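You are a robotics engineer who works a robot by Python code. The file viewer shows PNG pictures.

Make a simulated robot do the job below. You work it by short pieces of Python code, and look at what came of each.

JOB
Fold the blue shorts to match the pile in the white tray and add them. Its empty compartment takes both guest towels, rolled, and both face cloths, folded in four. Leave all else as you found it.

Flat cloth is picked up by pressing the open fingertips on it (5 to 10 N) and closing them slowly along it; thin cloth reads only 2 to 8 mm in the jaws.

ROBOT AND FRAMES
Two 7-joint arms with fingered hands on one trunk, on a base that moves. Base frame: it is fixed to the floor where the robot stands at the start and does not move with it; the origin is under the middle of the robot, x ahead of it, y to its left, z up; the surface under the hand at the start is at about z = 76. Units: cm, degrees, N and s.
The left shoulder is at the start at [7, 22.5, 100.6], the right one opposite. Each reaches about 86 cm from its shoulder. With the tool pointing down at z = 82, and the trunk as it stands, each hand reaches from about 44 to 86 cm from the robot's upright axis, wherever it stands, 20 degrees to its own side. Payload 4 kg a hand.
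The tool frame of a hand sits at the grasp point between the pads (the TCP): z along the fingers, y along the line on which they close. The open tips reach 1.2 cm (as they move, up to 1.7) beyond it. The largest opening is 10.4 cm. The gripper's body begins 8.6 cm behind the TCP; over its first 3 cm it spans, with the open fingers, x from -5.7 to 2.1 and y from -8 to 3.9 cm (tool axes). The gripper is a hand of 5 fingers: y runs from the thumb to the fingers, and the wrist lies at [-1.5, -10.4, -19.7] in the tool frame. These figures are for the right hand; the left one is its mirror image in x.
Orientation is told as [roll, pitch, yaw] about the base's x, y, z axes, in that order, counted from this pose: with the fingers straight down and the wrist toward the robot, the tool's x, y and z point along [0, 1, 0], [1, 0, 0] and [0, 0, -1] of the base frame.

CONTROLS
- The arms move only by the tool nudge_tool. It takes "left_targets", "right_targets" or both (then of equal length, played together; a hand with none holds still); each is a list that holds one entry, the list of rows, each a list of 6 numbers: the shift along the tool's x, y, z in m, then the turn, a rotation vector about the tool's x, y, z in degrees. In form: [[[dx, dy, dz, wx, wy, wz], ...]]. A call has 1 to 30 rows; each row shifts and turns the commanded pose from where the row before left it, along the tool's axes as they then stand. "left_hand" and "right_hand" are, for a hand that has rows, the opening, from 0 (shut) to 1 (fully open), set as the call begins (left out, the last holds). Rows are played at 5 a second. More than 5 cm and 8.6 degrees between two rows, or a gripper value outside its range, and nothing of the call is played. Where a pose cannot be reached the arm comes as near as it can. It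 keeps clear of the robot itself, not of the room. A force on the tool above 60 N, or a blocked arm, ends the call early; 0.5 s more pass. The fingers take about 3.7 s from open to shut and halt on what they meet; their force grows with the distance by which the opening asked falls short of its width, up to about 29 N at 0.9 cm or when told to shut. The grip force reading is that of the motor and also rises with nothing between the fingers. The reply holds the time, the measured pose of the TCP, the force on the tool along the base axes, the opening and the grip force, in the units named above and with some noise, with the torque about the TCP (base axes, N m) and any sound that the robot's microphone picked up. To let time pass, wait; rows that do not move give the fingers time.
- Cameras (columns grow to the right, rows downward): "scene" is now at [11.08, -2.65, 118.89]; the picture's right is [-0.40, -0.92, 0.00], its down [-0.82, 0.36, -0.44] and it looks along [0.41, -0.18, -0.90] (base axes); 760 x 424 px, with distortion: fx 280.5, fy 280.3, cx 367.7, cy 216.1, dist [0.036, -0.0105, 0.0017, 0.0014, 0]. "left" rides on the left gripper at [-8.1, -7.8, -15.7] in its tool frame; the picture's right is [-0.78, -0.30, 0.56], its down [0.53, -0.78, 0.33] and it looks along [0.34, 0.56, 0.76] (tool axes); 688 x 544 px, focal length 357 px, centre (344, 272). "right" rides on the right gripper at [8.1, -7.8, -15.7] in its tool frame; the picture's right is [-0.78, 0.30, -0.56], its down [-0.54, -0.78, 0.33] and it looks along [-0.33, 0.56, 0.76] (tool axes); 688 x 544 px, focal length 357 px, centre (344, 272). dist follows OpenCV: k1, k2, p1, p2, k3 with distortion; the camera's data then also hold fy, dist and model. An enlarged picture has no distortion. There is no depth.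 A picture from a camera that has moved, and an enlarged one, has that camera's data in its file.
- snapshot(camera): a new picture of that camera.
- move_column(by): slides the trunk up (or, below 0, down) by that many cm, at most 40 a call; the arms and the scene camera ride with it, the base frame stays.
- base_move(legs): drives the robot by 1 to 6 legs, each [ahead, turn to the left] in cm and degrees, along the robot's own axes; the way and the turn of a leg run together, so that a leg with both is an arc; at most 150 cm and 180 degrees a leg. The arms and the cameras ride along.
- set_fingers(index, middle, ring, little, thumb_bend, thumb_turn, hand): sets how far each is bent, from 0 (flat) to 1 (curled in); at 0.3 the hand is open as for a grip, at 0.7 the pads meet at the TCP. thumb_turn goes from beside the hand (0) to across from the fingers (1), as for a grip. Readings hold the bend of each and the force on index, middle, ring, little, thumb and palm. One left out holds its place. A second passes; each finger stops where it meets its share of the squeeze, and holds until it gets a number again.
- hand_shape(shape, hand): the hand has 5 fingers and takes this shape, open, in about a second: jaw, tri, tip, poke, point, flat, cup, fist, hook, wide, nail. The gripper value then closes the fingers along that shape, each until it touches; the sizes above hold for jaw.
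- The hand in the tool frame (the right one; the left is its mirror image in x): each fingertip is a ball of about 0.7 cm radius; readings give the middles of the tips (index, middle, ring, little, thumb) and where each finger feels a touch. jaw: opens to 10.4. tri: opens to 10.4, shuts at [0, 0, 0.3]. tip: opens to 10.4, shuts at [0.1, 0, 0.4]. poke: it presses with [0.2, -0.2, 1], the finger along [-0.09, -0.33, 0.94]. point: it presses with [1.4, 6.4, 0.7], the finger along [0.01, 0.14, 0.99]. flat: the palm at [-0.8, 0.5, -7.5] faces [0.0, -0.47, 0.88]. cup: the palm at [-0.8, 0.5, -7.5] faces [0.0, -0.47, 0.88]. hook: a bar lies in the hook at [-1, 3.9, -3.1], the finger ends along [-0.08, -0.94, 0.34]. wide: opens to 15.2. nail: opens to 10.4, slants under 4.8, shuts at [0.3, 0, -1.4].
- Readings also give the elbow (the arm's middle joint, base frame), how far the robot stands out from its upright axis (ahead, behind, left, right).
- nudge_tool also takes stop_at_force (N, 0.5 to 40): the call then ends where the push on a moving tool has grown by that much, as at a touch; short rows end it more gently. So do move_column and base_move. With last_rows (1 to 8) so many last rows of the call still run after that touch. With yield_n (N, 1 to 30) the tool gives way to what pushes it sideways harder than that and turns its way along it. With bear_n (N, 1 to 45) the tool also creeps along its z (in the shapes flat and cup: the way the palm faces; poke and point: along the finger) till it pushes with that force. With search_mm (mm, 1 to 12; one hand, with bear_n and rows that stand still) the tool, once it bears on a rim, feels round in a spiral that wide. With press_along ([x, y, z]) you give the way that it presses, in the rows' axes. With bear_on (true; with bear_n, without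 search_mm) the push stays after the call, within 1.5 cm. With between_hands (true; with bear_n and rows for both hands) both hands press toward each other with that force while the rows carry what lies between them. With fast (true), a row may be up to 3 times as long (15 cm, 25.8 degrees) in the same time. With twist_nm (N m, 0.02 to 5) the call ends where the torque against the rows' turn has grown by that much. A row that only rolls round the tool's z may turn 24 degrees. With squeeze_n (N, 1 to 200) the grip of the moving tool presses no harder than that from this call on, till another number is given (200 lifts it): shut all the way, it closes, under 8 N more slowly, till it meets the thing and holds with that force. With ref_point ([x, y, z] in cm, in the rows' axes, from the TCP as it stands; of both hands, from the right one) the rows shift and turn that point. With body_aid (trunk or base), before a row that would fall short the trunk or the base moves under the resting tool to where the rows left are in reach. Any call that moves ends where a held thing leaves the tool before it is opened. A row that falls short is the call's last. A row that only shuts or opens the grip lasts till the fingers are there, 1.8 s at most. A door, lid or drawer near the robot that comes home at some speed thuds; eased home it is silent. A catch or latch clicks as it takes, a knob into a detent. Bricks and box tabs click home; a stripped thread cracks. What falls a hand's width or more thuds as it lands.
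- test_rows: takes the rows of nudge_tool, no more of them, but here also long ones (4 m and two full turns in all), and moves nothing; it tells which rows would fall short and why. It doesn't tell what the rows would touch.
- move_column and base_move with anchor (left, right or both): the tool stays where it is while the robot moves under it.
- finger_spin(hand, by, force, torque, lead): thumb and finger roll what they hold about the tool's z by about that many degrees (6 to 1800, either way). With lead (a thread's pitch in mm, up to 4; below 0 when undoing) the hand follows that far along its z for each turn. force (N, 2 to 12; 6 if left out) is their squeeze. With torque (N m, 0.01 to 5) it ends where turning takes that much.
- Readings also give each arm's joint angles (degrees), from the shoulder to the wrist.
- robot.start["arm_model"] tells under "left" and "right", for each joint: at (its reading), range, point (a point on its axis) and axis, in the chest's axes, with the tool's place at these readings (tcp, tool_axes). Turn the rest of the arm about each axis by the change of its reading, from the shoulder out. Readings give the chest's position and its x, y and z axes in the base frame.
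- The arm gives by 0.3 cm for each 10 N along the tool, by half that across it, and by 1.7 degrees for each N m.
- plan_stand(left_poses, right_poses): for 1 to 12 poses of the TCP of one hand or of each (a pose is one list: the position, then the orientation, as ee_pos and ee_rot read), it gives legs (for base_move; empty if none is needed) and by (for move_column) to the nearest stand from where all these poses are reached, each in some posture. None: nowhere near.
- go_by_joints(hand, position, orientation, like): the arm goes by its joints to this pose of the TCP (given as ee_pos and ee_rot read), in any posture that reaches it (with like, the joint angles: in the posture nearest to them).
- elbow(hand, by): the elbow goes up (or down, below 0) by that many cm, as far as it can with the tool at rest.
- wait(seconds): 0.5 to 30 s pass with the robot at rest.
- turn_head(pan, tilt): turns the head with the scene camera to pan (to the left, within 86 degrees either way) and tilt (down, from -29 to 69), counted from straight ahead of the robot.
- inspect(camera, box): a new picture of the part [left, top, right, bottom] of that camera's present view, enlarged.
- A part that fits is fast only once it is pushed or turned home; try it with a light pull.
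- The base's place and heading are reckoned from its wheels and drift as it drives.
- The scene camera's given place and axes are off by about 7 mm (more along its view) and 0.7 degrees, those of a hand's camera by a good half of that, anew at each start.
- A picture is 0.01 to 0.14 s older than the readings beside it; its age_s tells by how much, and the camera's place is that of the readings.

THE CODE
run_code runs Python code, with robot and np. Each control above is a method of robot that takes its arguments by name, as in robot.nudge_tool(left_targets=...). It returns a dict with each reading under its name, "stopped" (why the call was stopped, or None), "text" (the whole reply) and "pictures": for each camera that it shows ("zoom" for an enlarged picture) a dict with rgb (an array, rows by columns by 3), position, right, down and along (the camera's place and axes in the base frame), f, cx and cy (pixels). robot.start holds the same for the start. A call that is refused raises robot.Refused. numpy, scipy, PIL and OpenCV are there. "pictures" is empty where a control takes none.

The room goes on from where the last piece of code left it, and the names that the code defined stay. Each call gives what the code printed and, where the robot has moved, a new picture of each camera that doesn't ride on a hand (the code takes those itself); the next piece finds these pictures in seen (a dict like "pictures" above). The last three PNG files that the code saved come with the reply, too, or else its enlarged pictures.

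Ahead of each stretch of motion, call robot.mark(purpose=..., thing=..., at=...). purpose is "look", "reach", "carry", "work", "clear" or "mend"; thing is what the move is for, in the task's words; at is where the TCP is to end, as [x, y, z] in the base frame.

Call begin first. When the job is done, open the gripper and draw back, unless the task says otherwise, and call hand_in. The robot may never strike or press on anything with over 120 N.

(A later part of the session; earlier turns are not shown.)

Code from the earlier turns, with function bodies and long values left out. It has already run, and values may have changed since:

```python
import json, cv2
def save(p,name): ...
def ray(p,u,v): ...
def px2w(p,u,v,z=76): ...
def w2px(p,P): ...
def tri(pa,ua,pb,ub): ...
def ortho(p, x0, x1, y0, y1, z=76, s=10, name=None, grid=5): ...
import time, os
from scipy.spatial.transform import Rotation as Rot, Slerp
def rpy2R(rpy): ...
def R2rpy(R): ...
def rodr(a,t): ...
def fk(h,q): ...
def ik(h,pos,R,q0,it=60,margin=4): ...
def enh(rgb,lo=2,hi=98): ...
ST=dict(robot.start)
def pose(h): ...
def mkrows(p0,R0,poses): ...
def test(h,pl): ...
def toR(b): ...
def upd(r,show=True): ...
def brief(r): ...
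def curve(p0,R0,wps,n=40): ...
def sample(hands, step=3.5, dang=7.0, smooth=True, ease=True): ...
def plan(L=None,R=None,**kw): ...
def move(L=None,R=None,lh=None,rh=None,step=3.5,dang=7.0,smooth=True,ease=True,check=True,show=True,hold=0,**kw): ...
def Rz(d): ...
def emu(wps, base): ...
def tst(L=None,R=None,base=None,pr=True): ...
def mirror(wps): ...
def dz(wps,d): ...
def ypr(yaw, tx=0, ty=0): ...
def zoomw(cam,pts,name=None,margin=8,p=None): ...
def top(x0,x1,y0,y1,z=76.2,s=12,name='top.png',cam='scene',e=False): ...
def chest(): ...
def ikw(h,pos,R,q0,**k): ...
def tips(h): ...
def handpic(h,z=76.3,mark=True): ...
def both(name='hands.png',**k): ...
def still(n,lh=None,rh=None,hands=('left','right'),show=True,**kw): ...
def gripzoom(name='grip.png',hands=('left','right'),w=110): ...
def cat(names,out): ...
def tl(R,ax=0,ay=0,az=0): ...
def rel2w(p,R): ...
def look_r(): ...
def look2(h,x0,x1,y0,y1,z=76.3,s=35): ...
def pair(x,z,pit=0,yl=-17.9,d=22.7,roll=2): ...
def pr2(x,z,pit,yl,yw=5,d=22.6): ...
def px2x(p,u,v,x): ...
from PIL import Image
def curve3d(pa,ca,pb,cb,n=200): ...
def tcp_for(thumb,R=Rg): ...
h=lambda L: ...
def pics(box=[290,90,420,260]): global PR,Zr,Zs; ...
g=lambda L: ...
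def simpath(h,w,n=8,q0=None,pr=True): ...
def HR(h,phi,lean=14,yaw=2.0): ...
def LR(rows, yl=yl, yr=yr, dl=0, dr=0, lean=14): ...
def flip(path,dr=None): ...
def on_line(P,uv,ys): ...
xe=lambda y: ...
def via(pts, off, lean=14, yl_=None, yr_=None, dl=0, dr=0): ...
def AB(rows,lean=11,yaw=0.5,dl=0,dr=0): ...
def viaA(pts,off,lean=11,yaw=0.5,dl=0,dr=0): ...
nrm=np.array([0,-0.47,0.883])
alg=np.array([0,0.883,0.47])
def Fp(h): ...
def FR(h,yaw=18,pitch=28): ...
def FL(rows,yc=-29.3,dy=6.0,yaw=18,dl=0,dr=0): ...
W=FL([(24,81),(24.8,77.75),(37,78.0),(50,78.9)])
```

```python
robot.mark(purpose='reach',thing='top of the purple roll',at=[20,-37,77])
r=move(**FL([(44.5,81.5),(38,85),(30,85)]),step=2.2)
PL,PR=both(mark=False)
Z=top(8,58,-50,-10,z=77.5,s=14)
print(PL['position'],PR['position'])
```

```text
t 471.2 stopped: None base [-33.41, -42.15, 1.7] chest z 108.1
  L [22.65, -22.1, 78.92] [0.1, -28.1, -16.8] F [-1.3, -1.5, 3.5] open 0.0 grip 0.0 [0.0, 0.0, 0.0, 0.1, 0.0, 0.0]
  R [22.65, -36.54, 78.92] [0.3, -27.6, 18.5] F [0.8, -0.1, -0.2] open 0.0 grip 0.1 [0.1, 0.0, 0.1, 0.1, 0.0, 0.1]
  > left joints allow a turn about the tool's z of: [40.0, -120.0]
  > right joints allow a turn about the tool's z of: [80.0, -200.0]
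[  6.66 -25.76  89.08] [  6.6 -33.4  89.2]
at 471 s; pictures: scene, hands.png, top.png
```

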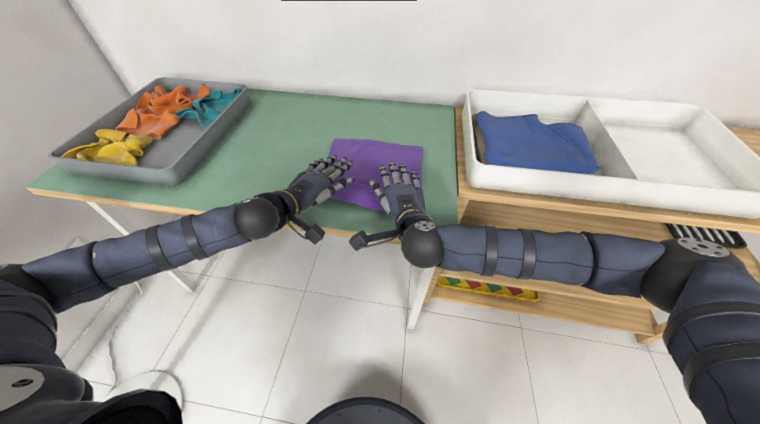

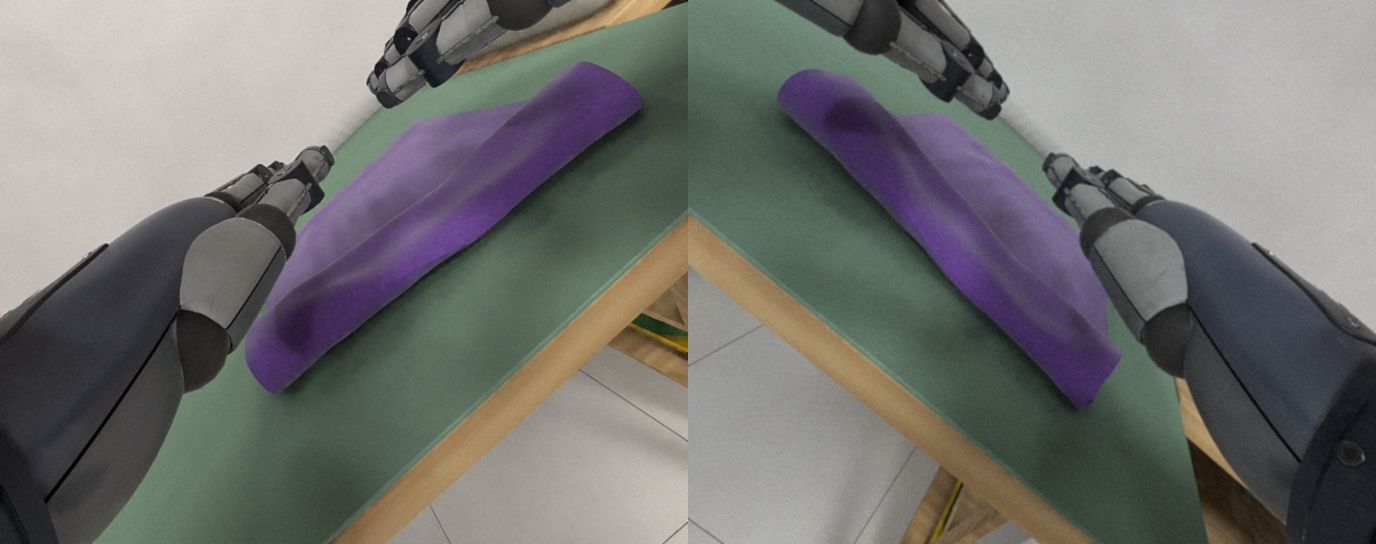

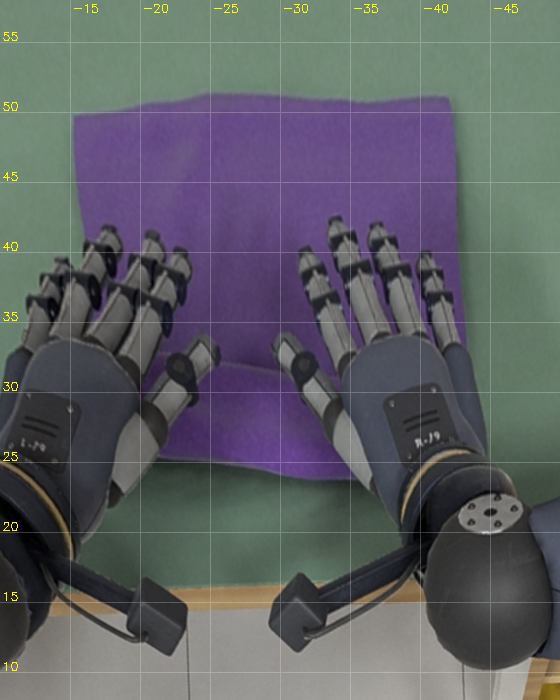

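```python
robot.mark(purpose='mend',thing='loose core of the purple roll',at=[17,-36.9,77.7])
yl,yr=-21.3,-36.9
r=move(**AB([(25,85.5,16)]),step=1.6,dang=6,show=False)
upd(robot.hand_shape(shape='jaw',hand='left'),False);upd(robot.hand_shape(shape='jaw',hand='right'),False)
r=move(**AB([(27.6,82,4),(27.9,77.9,0)],dl=0.9),lh=0.86,rh=0.86,step=1.6,dang=6,show=False)
print(tips('left').round(1),tips('right').round(1))
gripzoom('h0.png',w=250)
r=move(**AB([(17.0,77.85,0)]),step=1.0)
gripzoom('h1.png',w=250)
Z=top(8,58,-50,-10,z=76.8,s=14)
```

```text
[[ 34.  -22.   77.7]
 [ 34.1 -20.3  77.3]
 [ 34.1 -18.6  77.4]
 [ 34.  -16.7  78.8]
 [ 23.6 -21.5  77.6]] [[ 33.1 -36.2  77.6]
 [ 33.1 -37.7  77.4]
 [ 33.2 -39.5  77.3]
 [ 33.2 -41.4  78.7]
 [ 22.6 -36.9  77.6]]
t 480.1 stopped: None base [-33.41, -42.15, 1.7] chest z 108.17
  L [17.05, -21.36, 77.81] [-10.9, -0.2, 0.5] F [1.2, -0.4, 3.4] open 8.74 grip 0.1 [0.0, 0.0, 0.0, 0.0, 0.0, 0.1]
  R [17.02, -36.82, 77.83] [11.0, 0.2, 0.6] F [1.8, -0.8, 0.7] open 8.87 grip 0.2 [0.0, 0.0, 0.0, 0.0, 0.0, 0.0]
  > left joints allow a turn about the tool's z of: [220.0, -120.0]
  > right joints allow a turn about the tool's z of: [100.0, -60.0]
at 480 s; pictures: scene, h0.png, h1.png, top.png
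```

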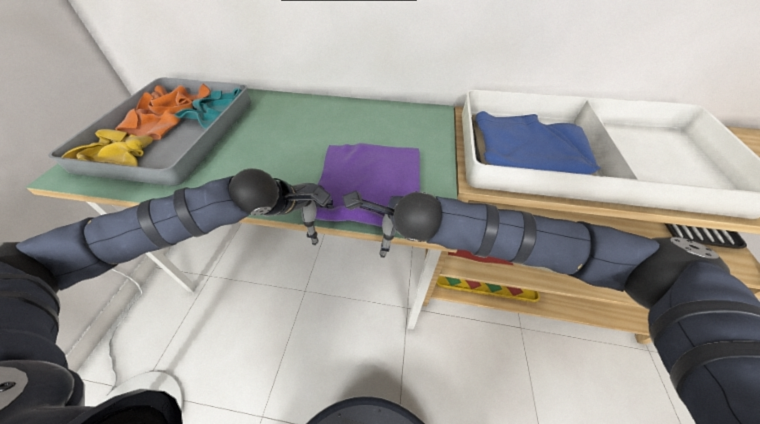

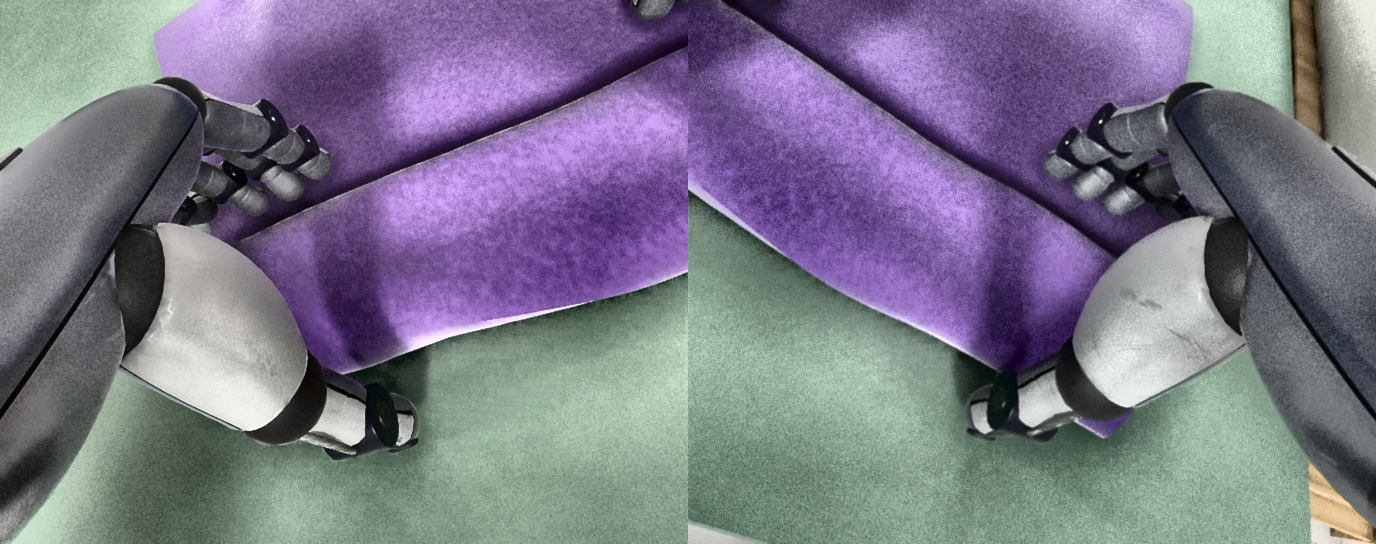

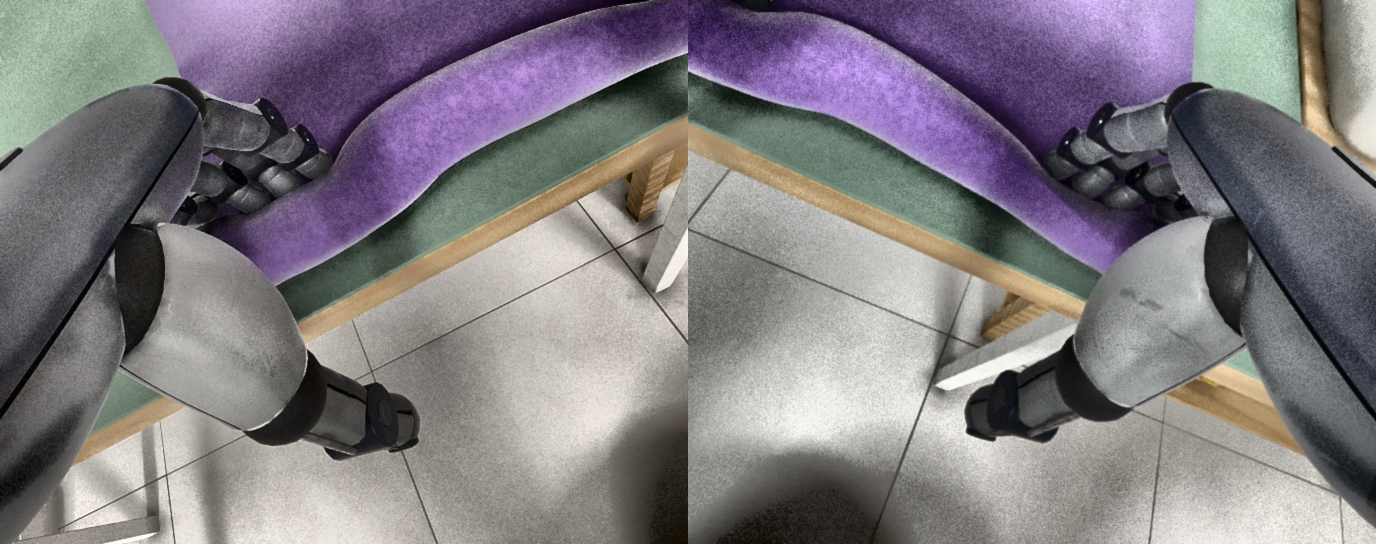

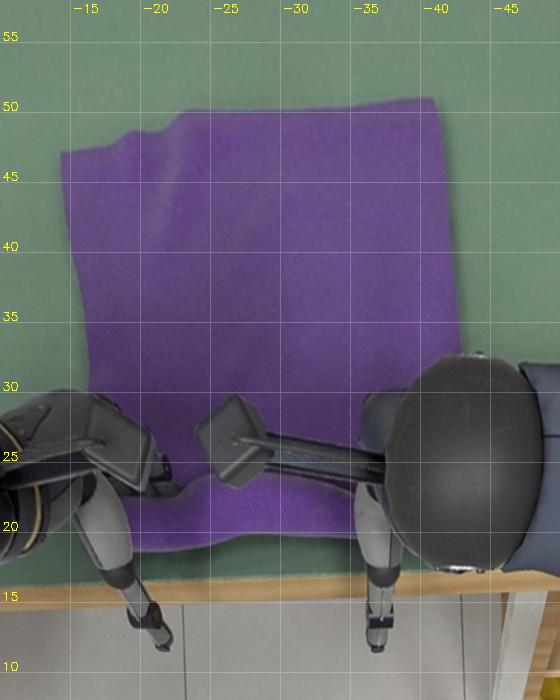

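```python
PL=robot.snapshot(camera='left')['pictures']['left'];PR=robot.snapshot(camera='right')['pictures']['right']
Zs=zoomw('scene',[[14,-12,76],[14,-48,76],[32,-12,79],[32,-48,79]])
def prof(P,y,x0=14,x1=32,z=76.3,n=720):
    xs=np.linspace(x0,x1,n);uv=w2px(P,np.stack([xs,np.full(n,y),np.full(n,z)],1)).astype(np.float32)
    im=cv2.GaussianBlur(P['rgb'],(0,0),0.8)
    return xs,cv2.remap(im,uv[None,:,0],uv[None,:,1],cv2.INTER_LINEAR)[0]
Zl=zoomw('left',[[15,-14,76],[15,-44,76],[28,-14,79],[28,-44,79]]);Zr=zoomw('right',[[15,-14,76],[15,-44,76],[28,-14,79],[28,-44,79]])
for n_,P in (('a',Zs),('b',Zl),('c',Zr)):
    P2=dict(P,rgb=(255*(P['rgb']/255.)**0.6).astype(np.uint8));ortho(P2,14,32,-46,-12,z=76.3,s=30,name=n_+'.png',grid=2)
ims=[np.array(Image.open(n+'.png')) for n in 'abc'];[os.remove(n+'.png') for n in 'abc']
Image.fromarray(np.vstack(ims)).save('abc.png');print(Zs['position'],Zl['position'],Zr['position'])
```

```text
[-20.06 -40.41 128.25] [  9.29 -26.42  94.76] [  9.21 -31.93  94.78]
at 480 s; pictures: abc.png
```

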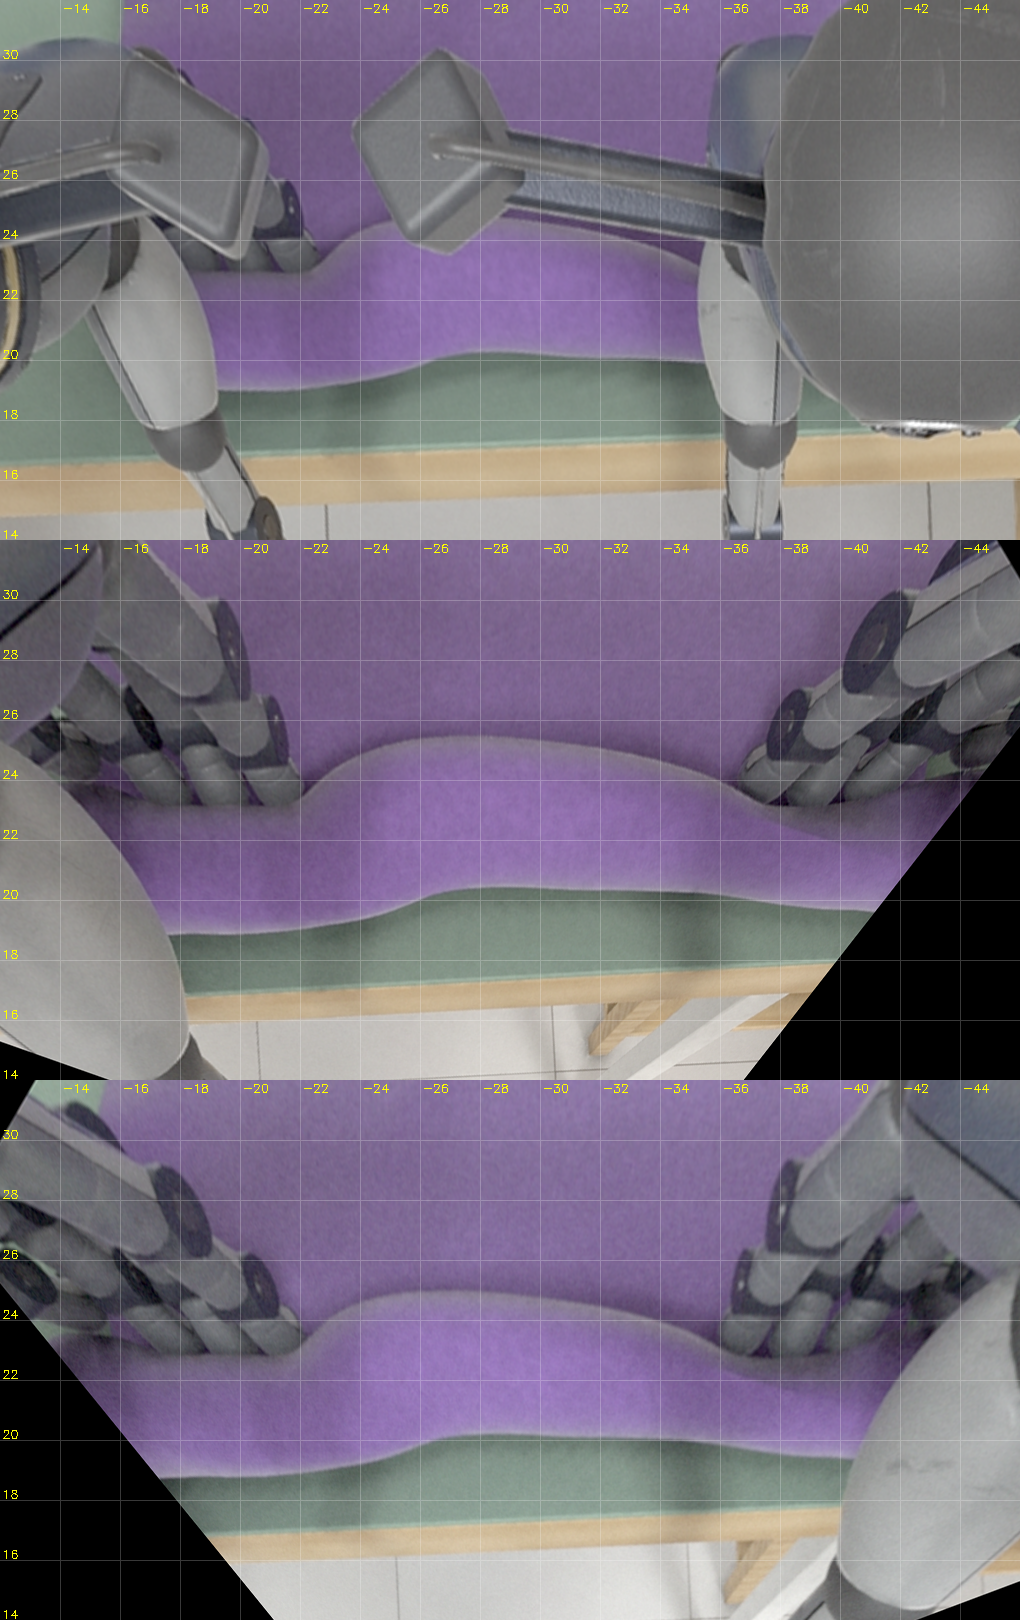

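```python
robot.mark(purpose='reach',thing='top of the purple roll',at=[14,-36.7,72.5])
r=move(L=[([18.3,yl,78.5],HR('left',0,11,0.5)),([18.0,yl+.3,82],HR('left',6,8,-4)),([13.5,-21.6,83],FR('left',14,18))],R=[([18.3,yr,78.5],HR('right',0,11,0.5)),([18.0,yr-.3,82],HR('right',6,8,5)),([13.5,-37.2,83],FR('right',14,18))],step=1.3,dang=6,show=False)
upd(robot.hand_shape(shape='flat',hand='left'),False);upd(robot.hand_shape(shape='flat',hand='right'),False)
PL,PR=both(mark=False)
Z=top(8,58,-50,-10,z=76.3,s=14)
print(PL['position'],PR['position'])
```

```text
[ -0.2  -26.84  95.59] [ -0.54 -32.43  95.49]
at 484 s; pictures: scene, hands.png, top.png
```

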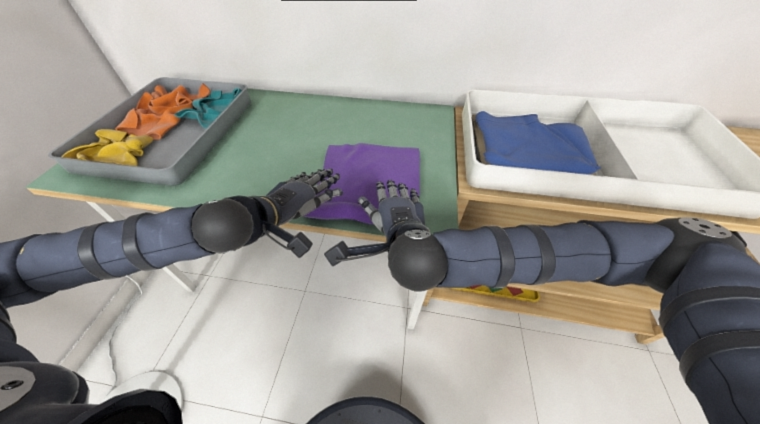

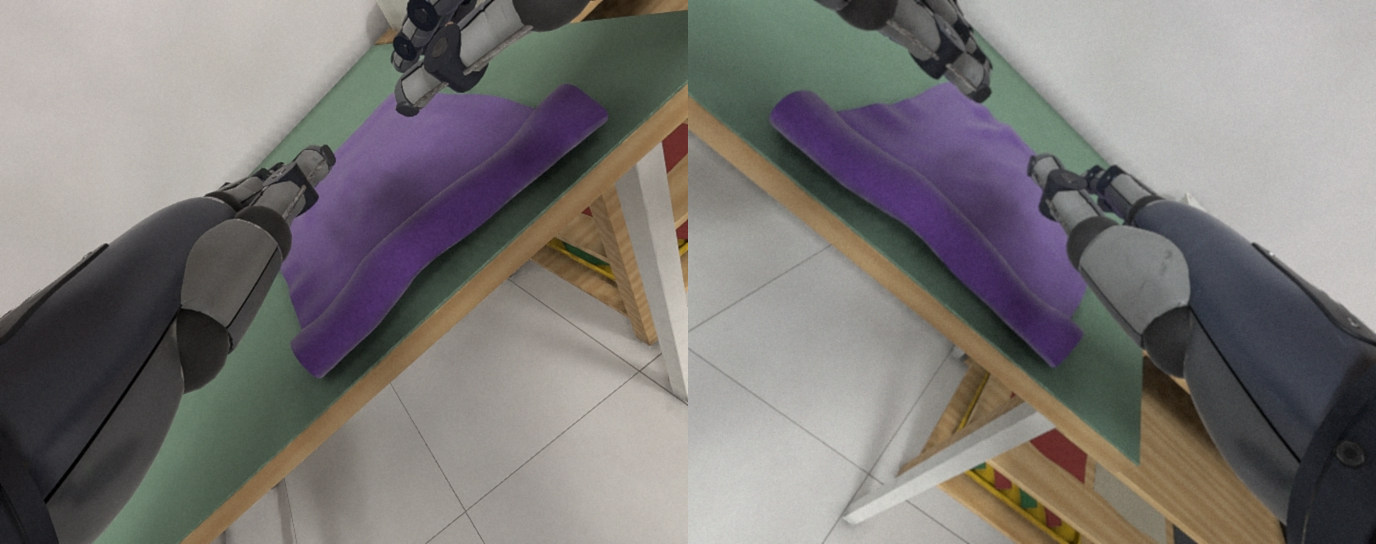

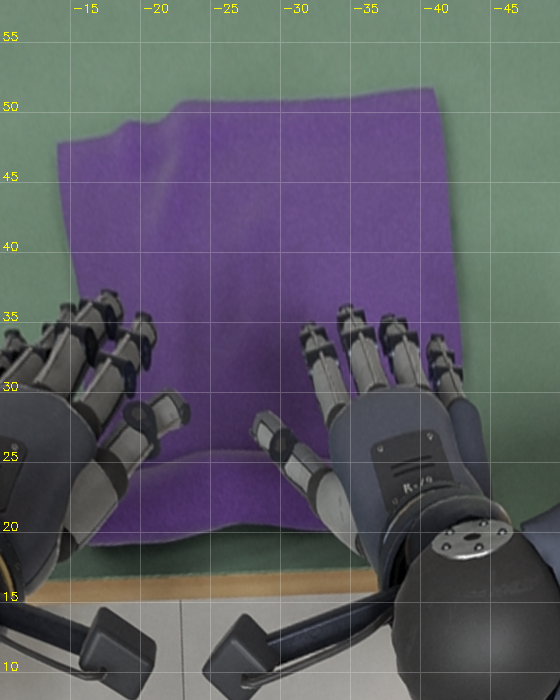

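```python
def FL(rows,yc=-29.2,dy=6.0,yaw=18,dl=0,dr=0,sk=0.05):
    out={'L':[],'R':[]}
    for x,z,*p in rows:
        for k,h,s,d in (('L','left',1,dl),('R','right',-1,dr)):
            R=FR(h,yaw,*p);out[k].append((np.array([x+d,yc+s*dy+sk*(x-22),z])-R@Fp(h),R))
    return out
r=move(**FL([(21.6,82,29),(22.0,78.1,30)],dr=0.3),step=1.6,dang=6,show=False)
PL,PR=both(name='h0.png',mark=False)
robot.mark(purpose='work',thing='roll the purple guest towel',at=[31,-36,72.5])
r=move(**FL([(38,78.3,30)],dr=0.9),step=1.1)
PL,PR=both(mark=False)
Z=top(8,58,-50,-10,z=76.3,s=14)
```

```text
t 491.5 stopped: None base [-33.41, -42.15, 1.7] chest z 108.12
  L [30.73, -21.27, 72.01] [0.0, -30.1, -17.1] F [-2.7, -1.2, 5.6] open 9.6 grip 0.0 [0.0, 0.0, 0.0, 0.0, 0.0, 0.0]
  R [31.75, -35.57, 71.96] [0.2, -30.1, 19.0] F [-1.2, -0.6, 1.9] open 9.6 grip 0.1 [0.0, 0.0, 0.0, 0.1, 0.0, 0.0]
  > left joints allow a turn about the tool's z of: [310.0, -210.0]
  > right joints allow a turn about the tool's z of: [110.0, -150.0]
at 491 s; pictures: scene, h0.png, hands.png, top.png
```

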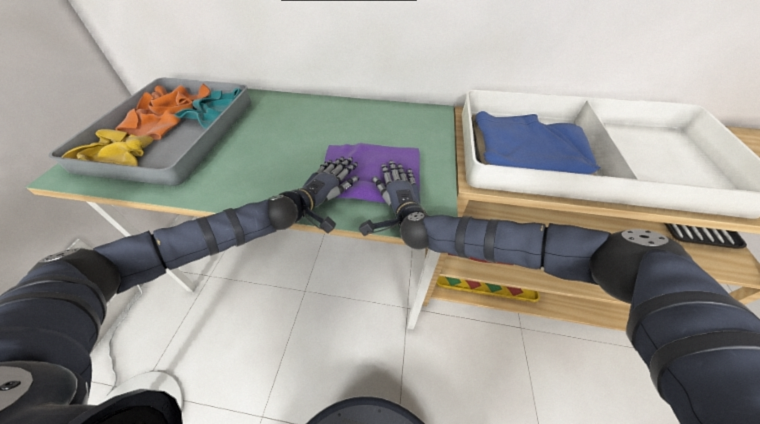

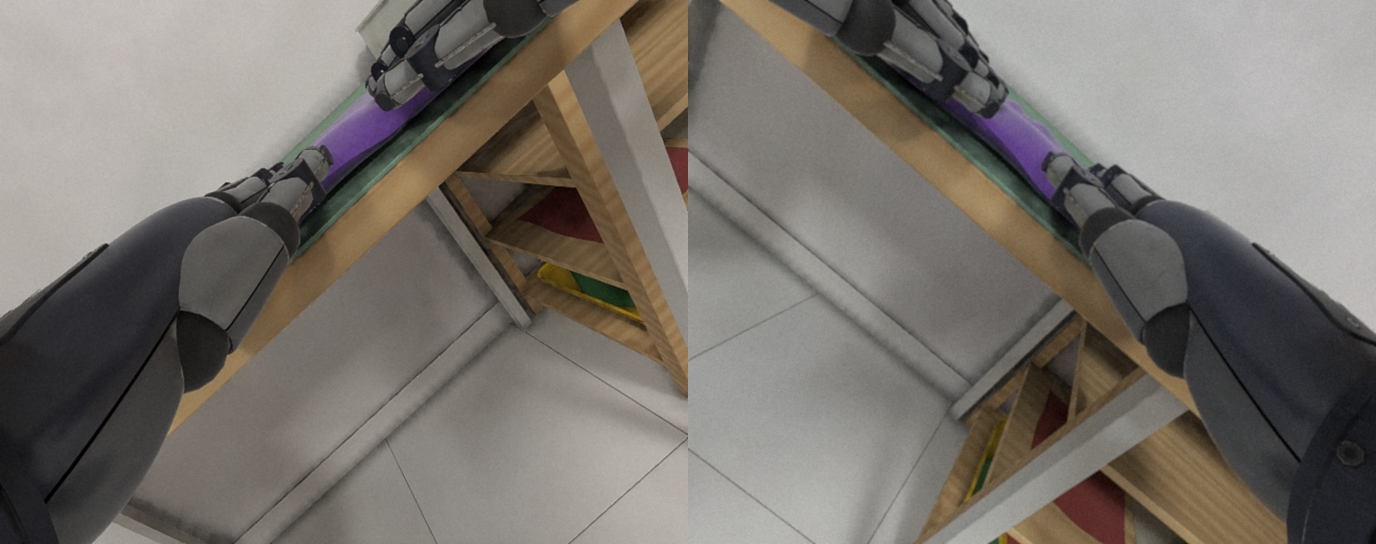

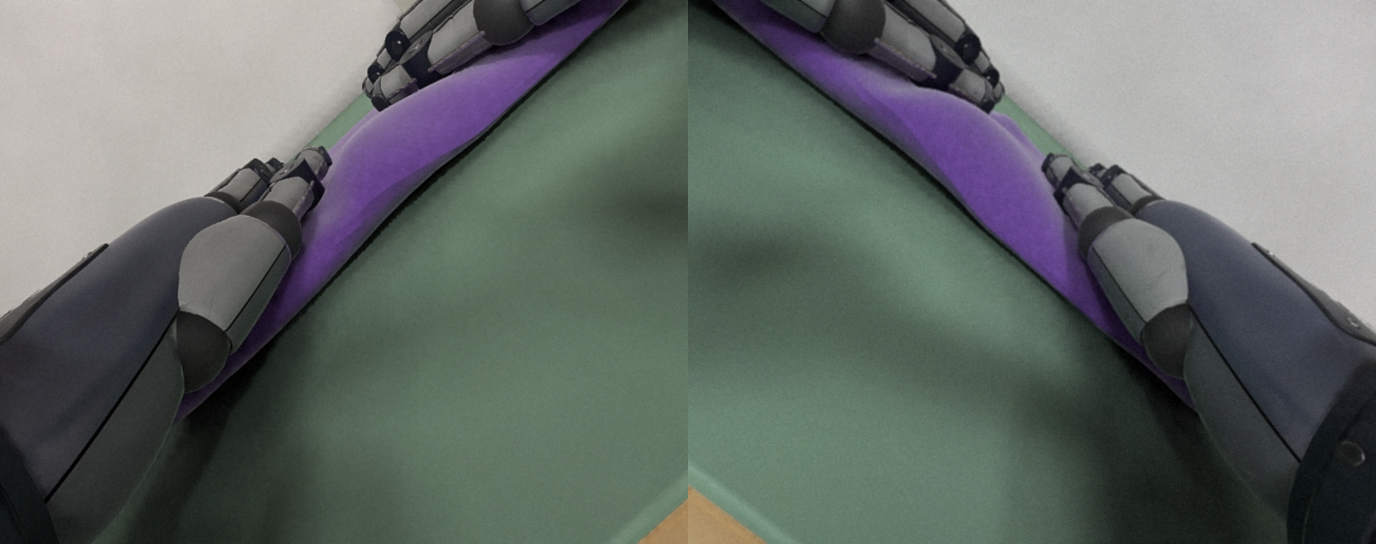

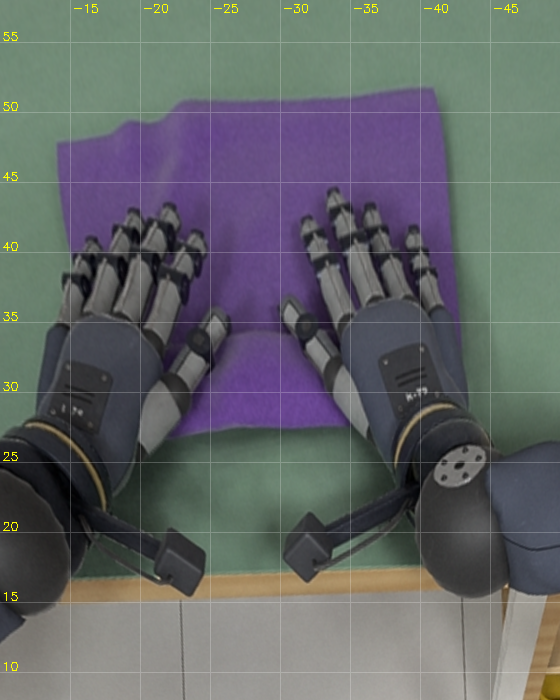

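```python
r=move(**FL([(44.5,78.55,30)],dr=1.0),step=1.1,show=False)
r=move(**FL([(44.5,82,29),(39,84.5,28),(33,84,28)],dr=1.0),step=2.0)
PL,PR=both(mark=False)
Z=top(8,58,-50,-10,z=76.3,s=14)
for n_,P in (('a',PL),('b',PR)):
    ortho(dict(P,rgb=(255*(P['rgb']/255.)**0.6).astype(np.uint8)),20,55,-46,-12,z=76.3,s=20,name=n_+'.png',grid=2)
cat(['a.png','b.png'],'ab.png');print(PL['position'],PR['position'])
```

```text
t 496.0 stopped: None base [-33.41, -42.15, 1.7] chest z 108.08
  L [25.71, -21.6, 77.95] [-0.2, -27.8, -16.4] F [-0.1, -2.5, 3.3] open 9.6 grip 0.0 [0.0, 0.0, 0.1, 0.0, 0.0, 0.0]
  R [26.71, -35.98, 77.89] [-0.2, -28.2, 18.6] F [1.7, 0.5, 0.1] open 9.6 grip 0.1 [0.0, 0.1, 0.0, 0.2, 0.0, 0.0]
  > left joints allow a turn about the tool's z of: [310.0, -110.0]
  > right joints allow a turn about the tool's z of: [130.0, -200.0]
[  9.82 -25.32  88.22] [ 10.56 -32.8   87.97]
at 496 s; pictures: scene, hands.png, top.png, ab.png
```

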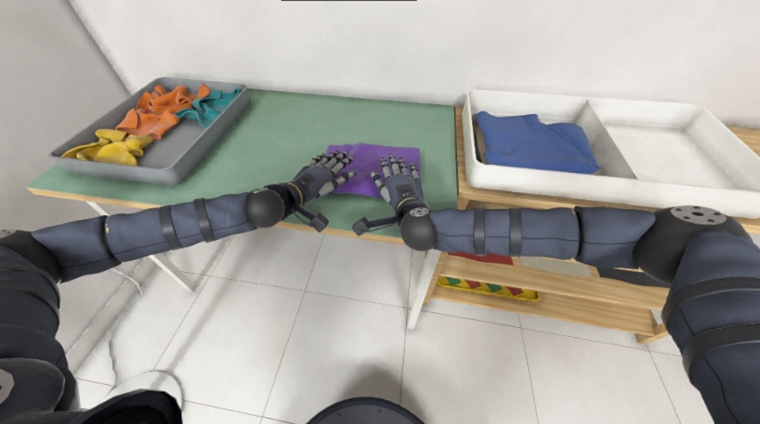

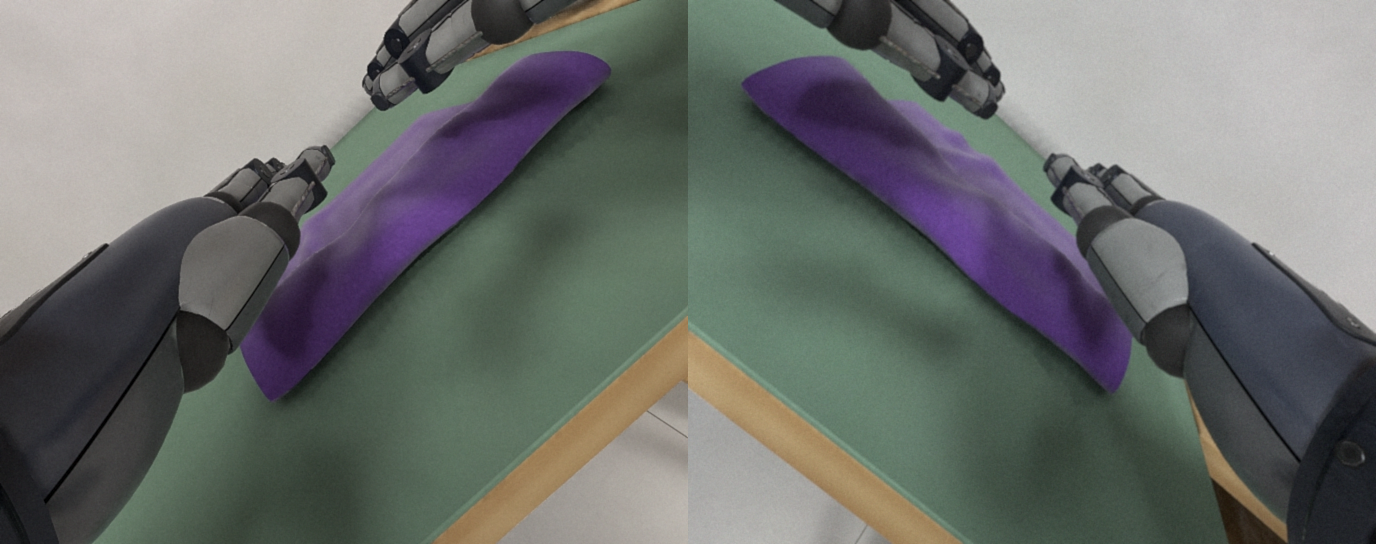

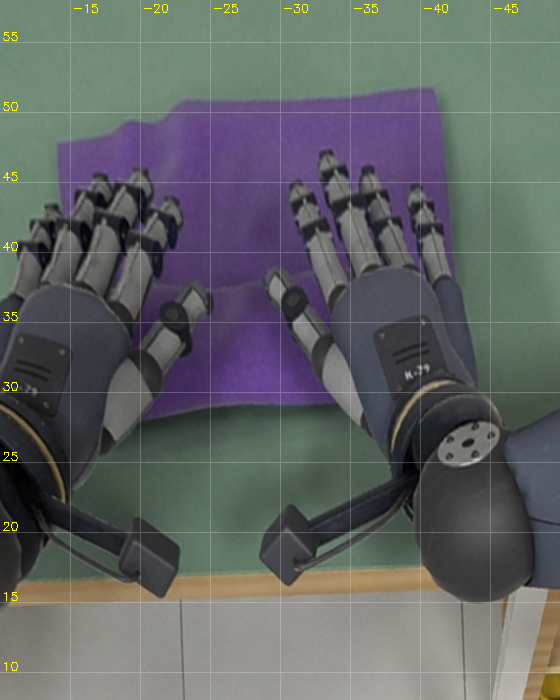

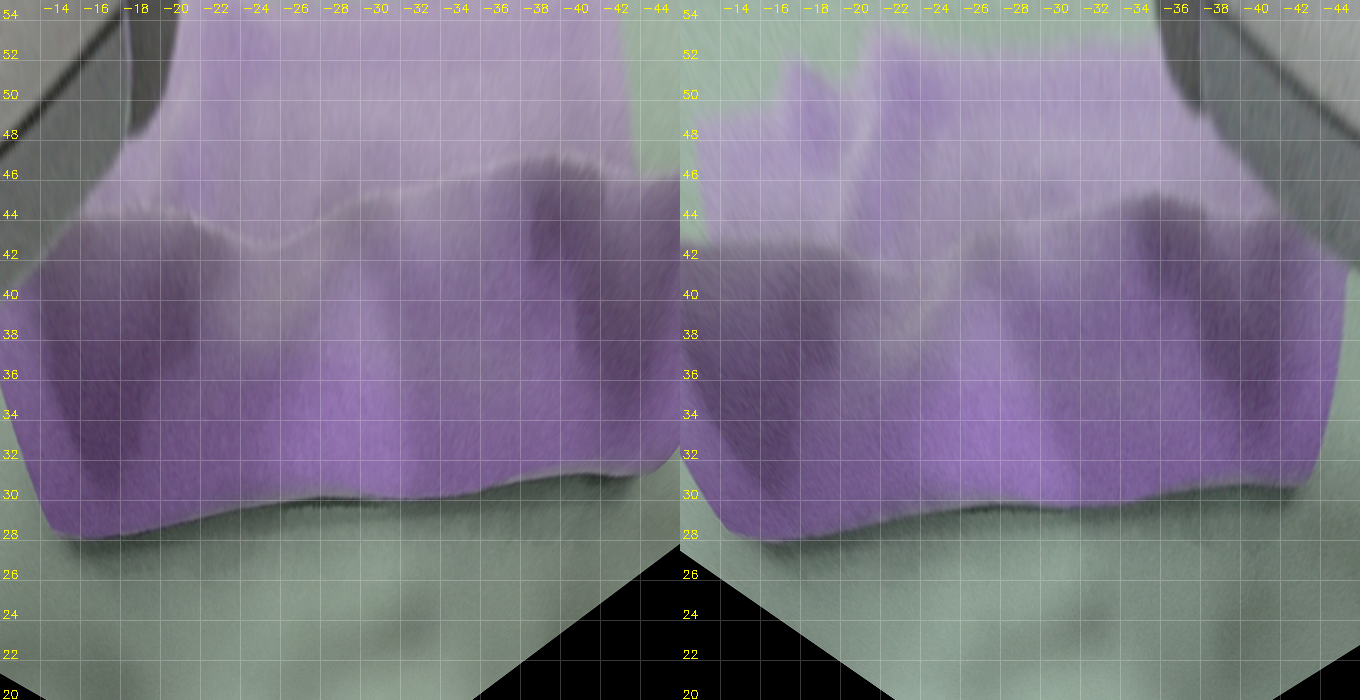

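```python
robot.mark(purpose='reach',thing='front of the purple roll',at=[32,-36.5,77.9])
yl,yr=-20.8,-36.4
r=move(**AB([(29,82.5,12)],lean=8,yaw=3),lh=0.6,rh=0.6,step=0.8,dang=3.5)
print(ST['left_fingertips'],ST['right_fingertips'],ST['left_bend'],ST['right_bend'])
```

```text
t 498.2 stopped: None base [-33.41, -42.15, 1.7] chest z 108.22
  L [28.97, -20.85, 82.43] [-7.6, -11.7, 2.5] F [-1.7, 0.0, 1.5] open 9.6 grip 0.0 [0.0, 0.0, 0.0, 0.0, 0.1, 0.0]
  R [28.97, -36.36, 82.48] [7.9, -11.9, 3.4] F [-0.9, -0.4, -1.2] open 9.6 grip 0.0 [0.0, 0.1, 0.1, 0.1, 0.1, 0.0]
  > left joints allow a turn about the tool's z of: [40.0, -130.0]
  > right joints allow a turn about the tool's z of: [110.0, -50.0]
[[-1.19, 9.57, -2.51], [1.09, 10.56, -1.85], [3.28, 9.8, -2.38], [5.51, 7.53, -3.53], [-4.13, 5.73, -4.72]] [[1.21, 9.62, -2.48], [-1.1, 10.59, -1.9], [-3.21, 9.47, -1.97], [-5.46, 7.55, -3.61], [3.98, 5.64, -4.74]] [0.01, 0.0, 0.0, 0.0, 0.32, 0.0] [0.0, 0.0, 0.01, 0.0, 0.7, 0.0]
at 498 s; pictures: scene
```

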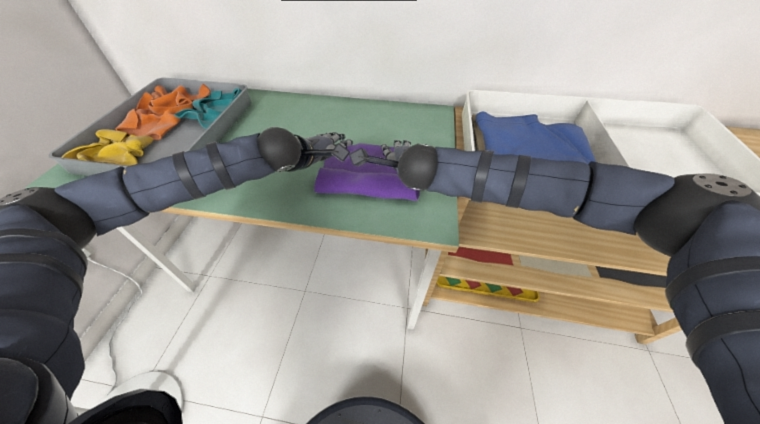

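```python
upd(robot.hand_shape(shape='jaw',hand='left'),False);upd(robot.hand_shape(shape='jaw',hand='right'),False)
Zs=top(20,55,-48,-10,z=76.3,s=18,name='t0.png')
r=move(**AB([(31.3,81.5,3),(31.6,77.88,0)],yaw=3,dr=1.2),lh=0.9,rh=0.9,step=1.3,dang=5,show=False)
print(tips('left').round(1),tips('right').round(1))
gripzoom('h0.png',w=250)
robot.mark(purpose='work',thing='tighten the purple roll',at=[24,-36.5,77.9])
r=move(**AB([(23.0,77.85,0)],yaw=3,dr=1.0),step=1.0)
gripzoom('h1.png',w=250)
Z=top(8,58,-50,-10,z=76.3,s=14)
```

```text
[[ 36.7 -21.2  77.5]
 [ 37.  -19.5  77.3]
 [ 37.  -17.7  77.4]
 [ 36.8 -16.   78.8]
 [ 26.1 -21.1  77.6]] [[ 38.2 -35.6  77.7]
 [ 38.2 -37.2  77.4]
 [ 38.4 -39.   77.5]
 [ 38.4 -40.8  78.9]
 [ 27.4 -36.7  77.8]]
t 505.1 stopped: None base [-33.41, -42.15, 1.7] chest z 108.18
  L [23.05, -20.83, 77.87] [-11.0, 0.0, 3.1] F [1.9, 0.2, 3.7] open 9.38 grip 0.1 [0.0, 0.1, 0.0, 0.0, 0.0, 0.1]
  R [24.02, -36.43, 77.92] [10.9, 0.3, 3.1] F [1.8, -0.8, -0.5] open 9.3 grip 0.1 [0.0, 0.1, 0.0, 0.0, 0.1, 0.0]
  > left joints allow a turn about the tool's z of: [200.0, -130.0]
  > right joints allow a turn about the tool's z of: [110.0, -50.0]
at 505 s; pictures: scene, h0.png, h1.png, top.png
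```

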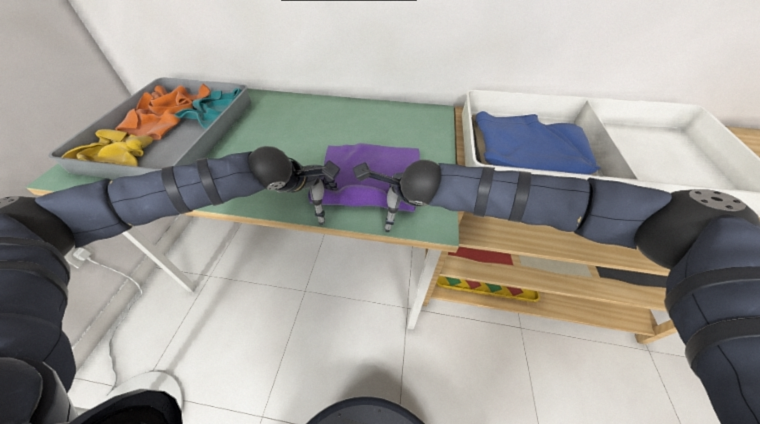

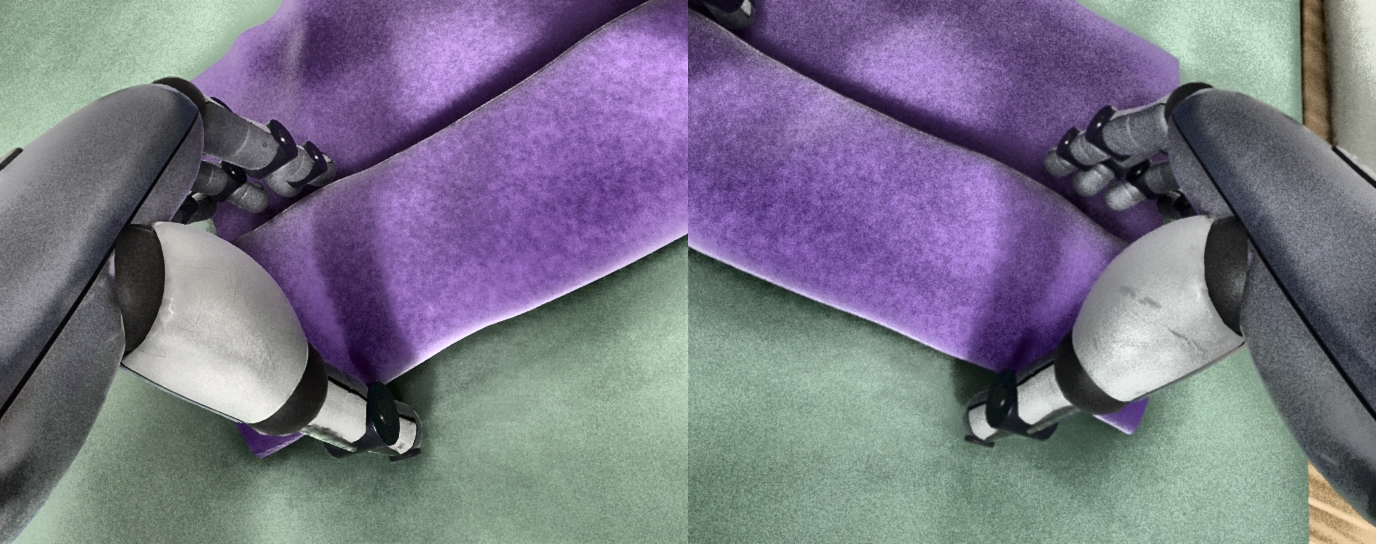

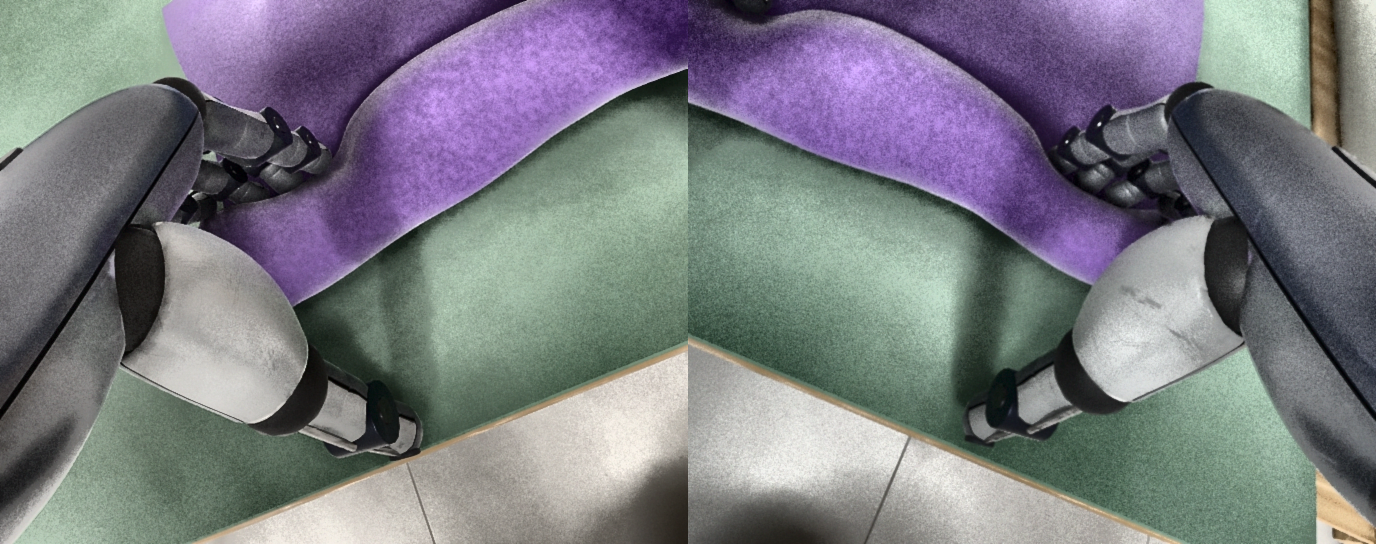

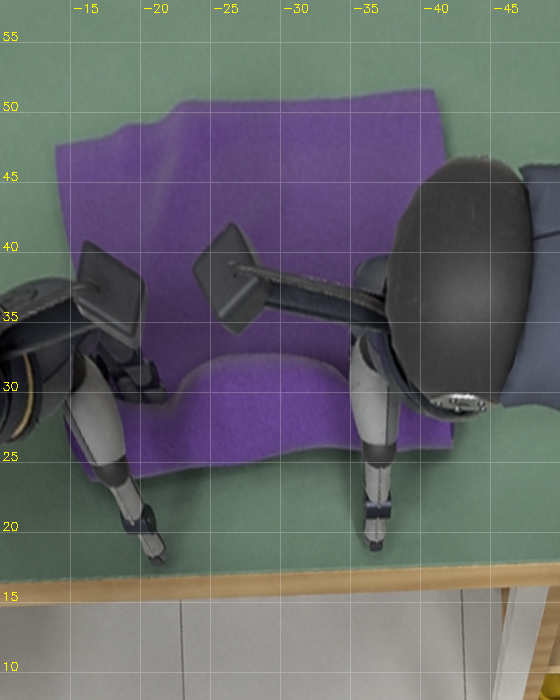

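```python
def FR(h,yaw=18,pitch=24,roll=5):
    s=1 if h=='right' else -1
    return Rz(s*yaw+2.5)@Rot.from_euler('x',s*roll,degrees=True).as_matrix()@rpy2R([0,-pitch,0])
robot.mark(purpose='reach',thing='top of the purple roll',at=[21,-36,73])
r=move(L=[([24.3,yl,78.6],HR('left',0,11,3)),([24.0,yl,82.5],HR('left',8,8,-3)),([19,-21.3,82],FR('left',15,22))],R=[([25.3,yr,78.6],HR('right',0,11,3)),([25.0,yr,82.5],HR('right',8,8,8)),([20,-36.5,82],FR('right',15,22))],step=1.4,dang=6,show=False)
upd(robot.hand_shape(shape='flat',hand='left'),False);upd(robot.hand_shape(shape='flat',hand='right'),False)
def rollview(x0=18,x1=55):
    global PL,PR,Zs
    Zs=zoomw('scene',[[x0,-10,76],[x0,-48,76],[x1,-10,76],[x1,-48,76]])
    PL=robot.snapshot(camera='left')['pictures']['left'];PR=robot.snapshot(camera='right')['pictures']['right']
    for n_,P in (('a',Zs),('b',PL),('c',PR)):
        ortho(dict(P,rgb=(255*(P['rgb']/255.)**0.6).astype(np.uint8)),x0,x1,-46,-11,z=76.3,s=15,name=n_+'.png',grid=2)
    cat(['a.png','b.png','c.png'],'abc.png');print(Zs['position'],PL['position'],PR['position'])
    Image.fromarray((255*(np.hstack([PL['rgb'],PR['rgb']])/255.)**0.7).astype(np.uint8)).save('hands.png')
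rollview()
```

```text
[-20.08 -40.42 128.21] [  4.69 -25.29  94.34] [  5.35 -33.7   94.34]
at 509 s; pictures: scene, abc.png, hands.png
```

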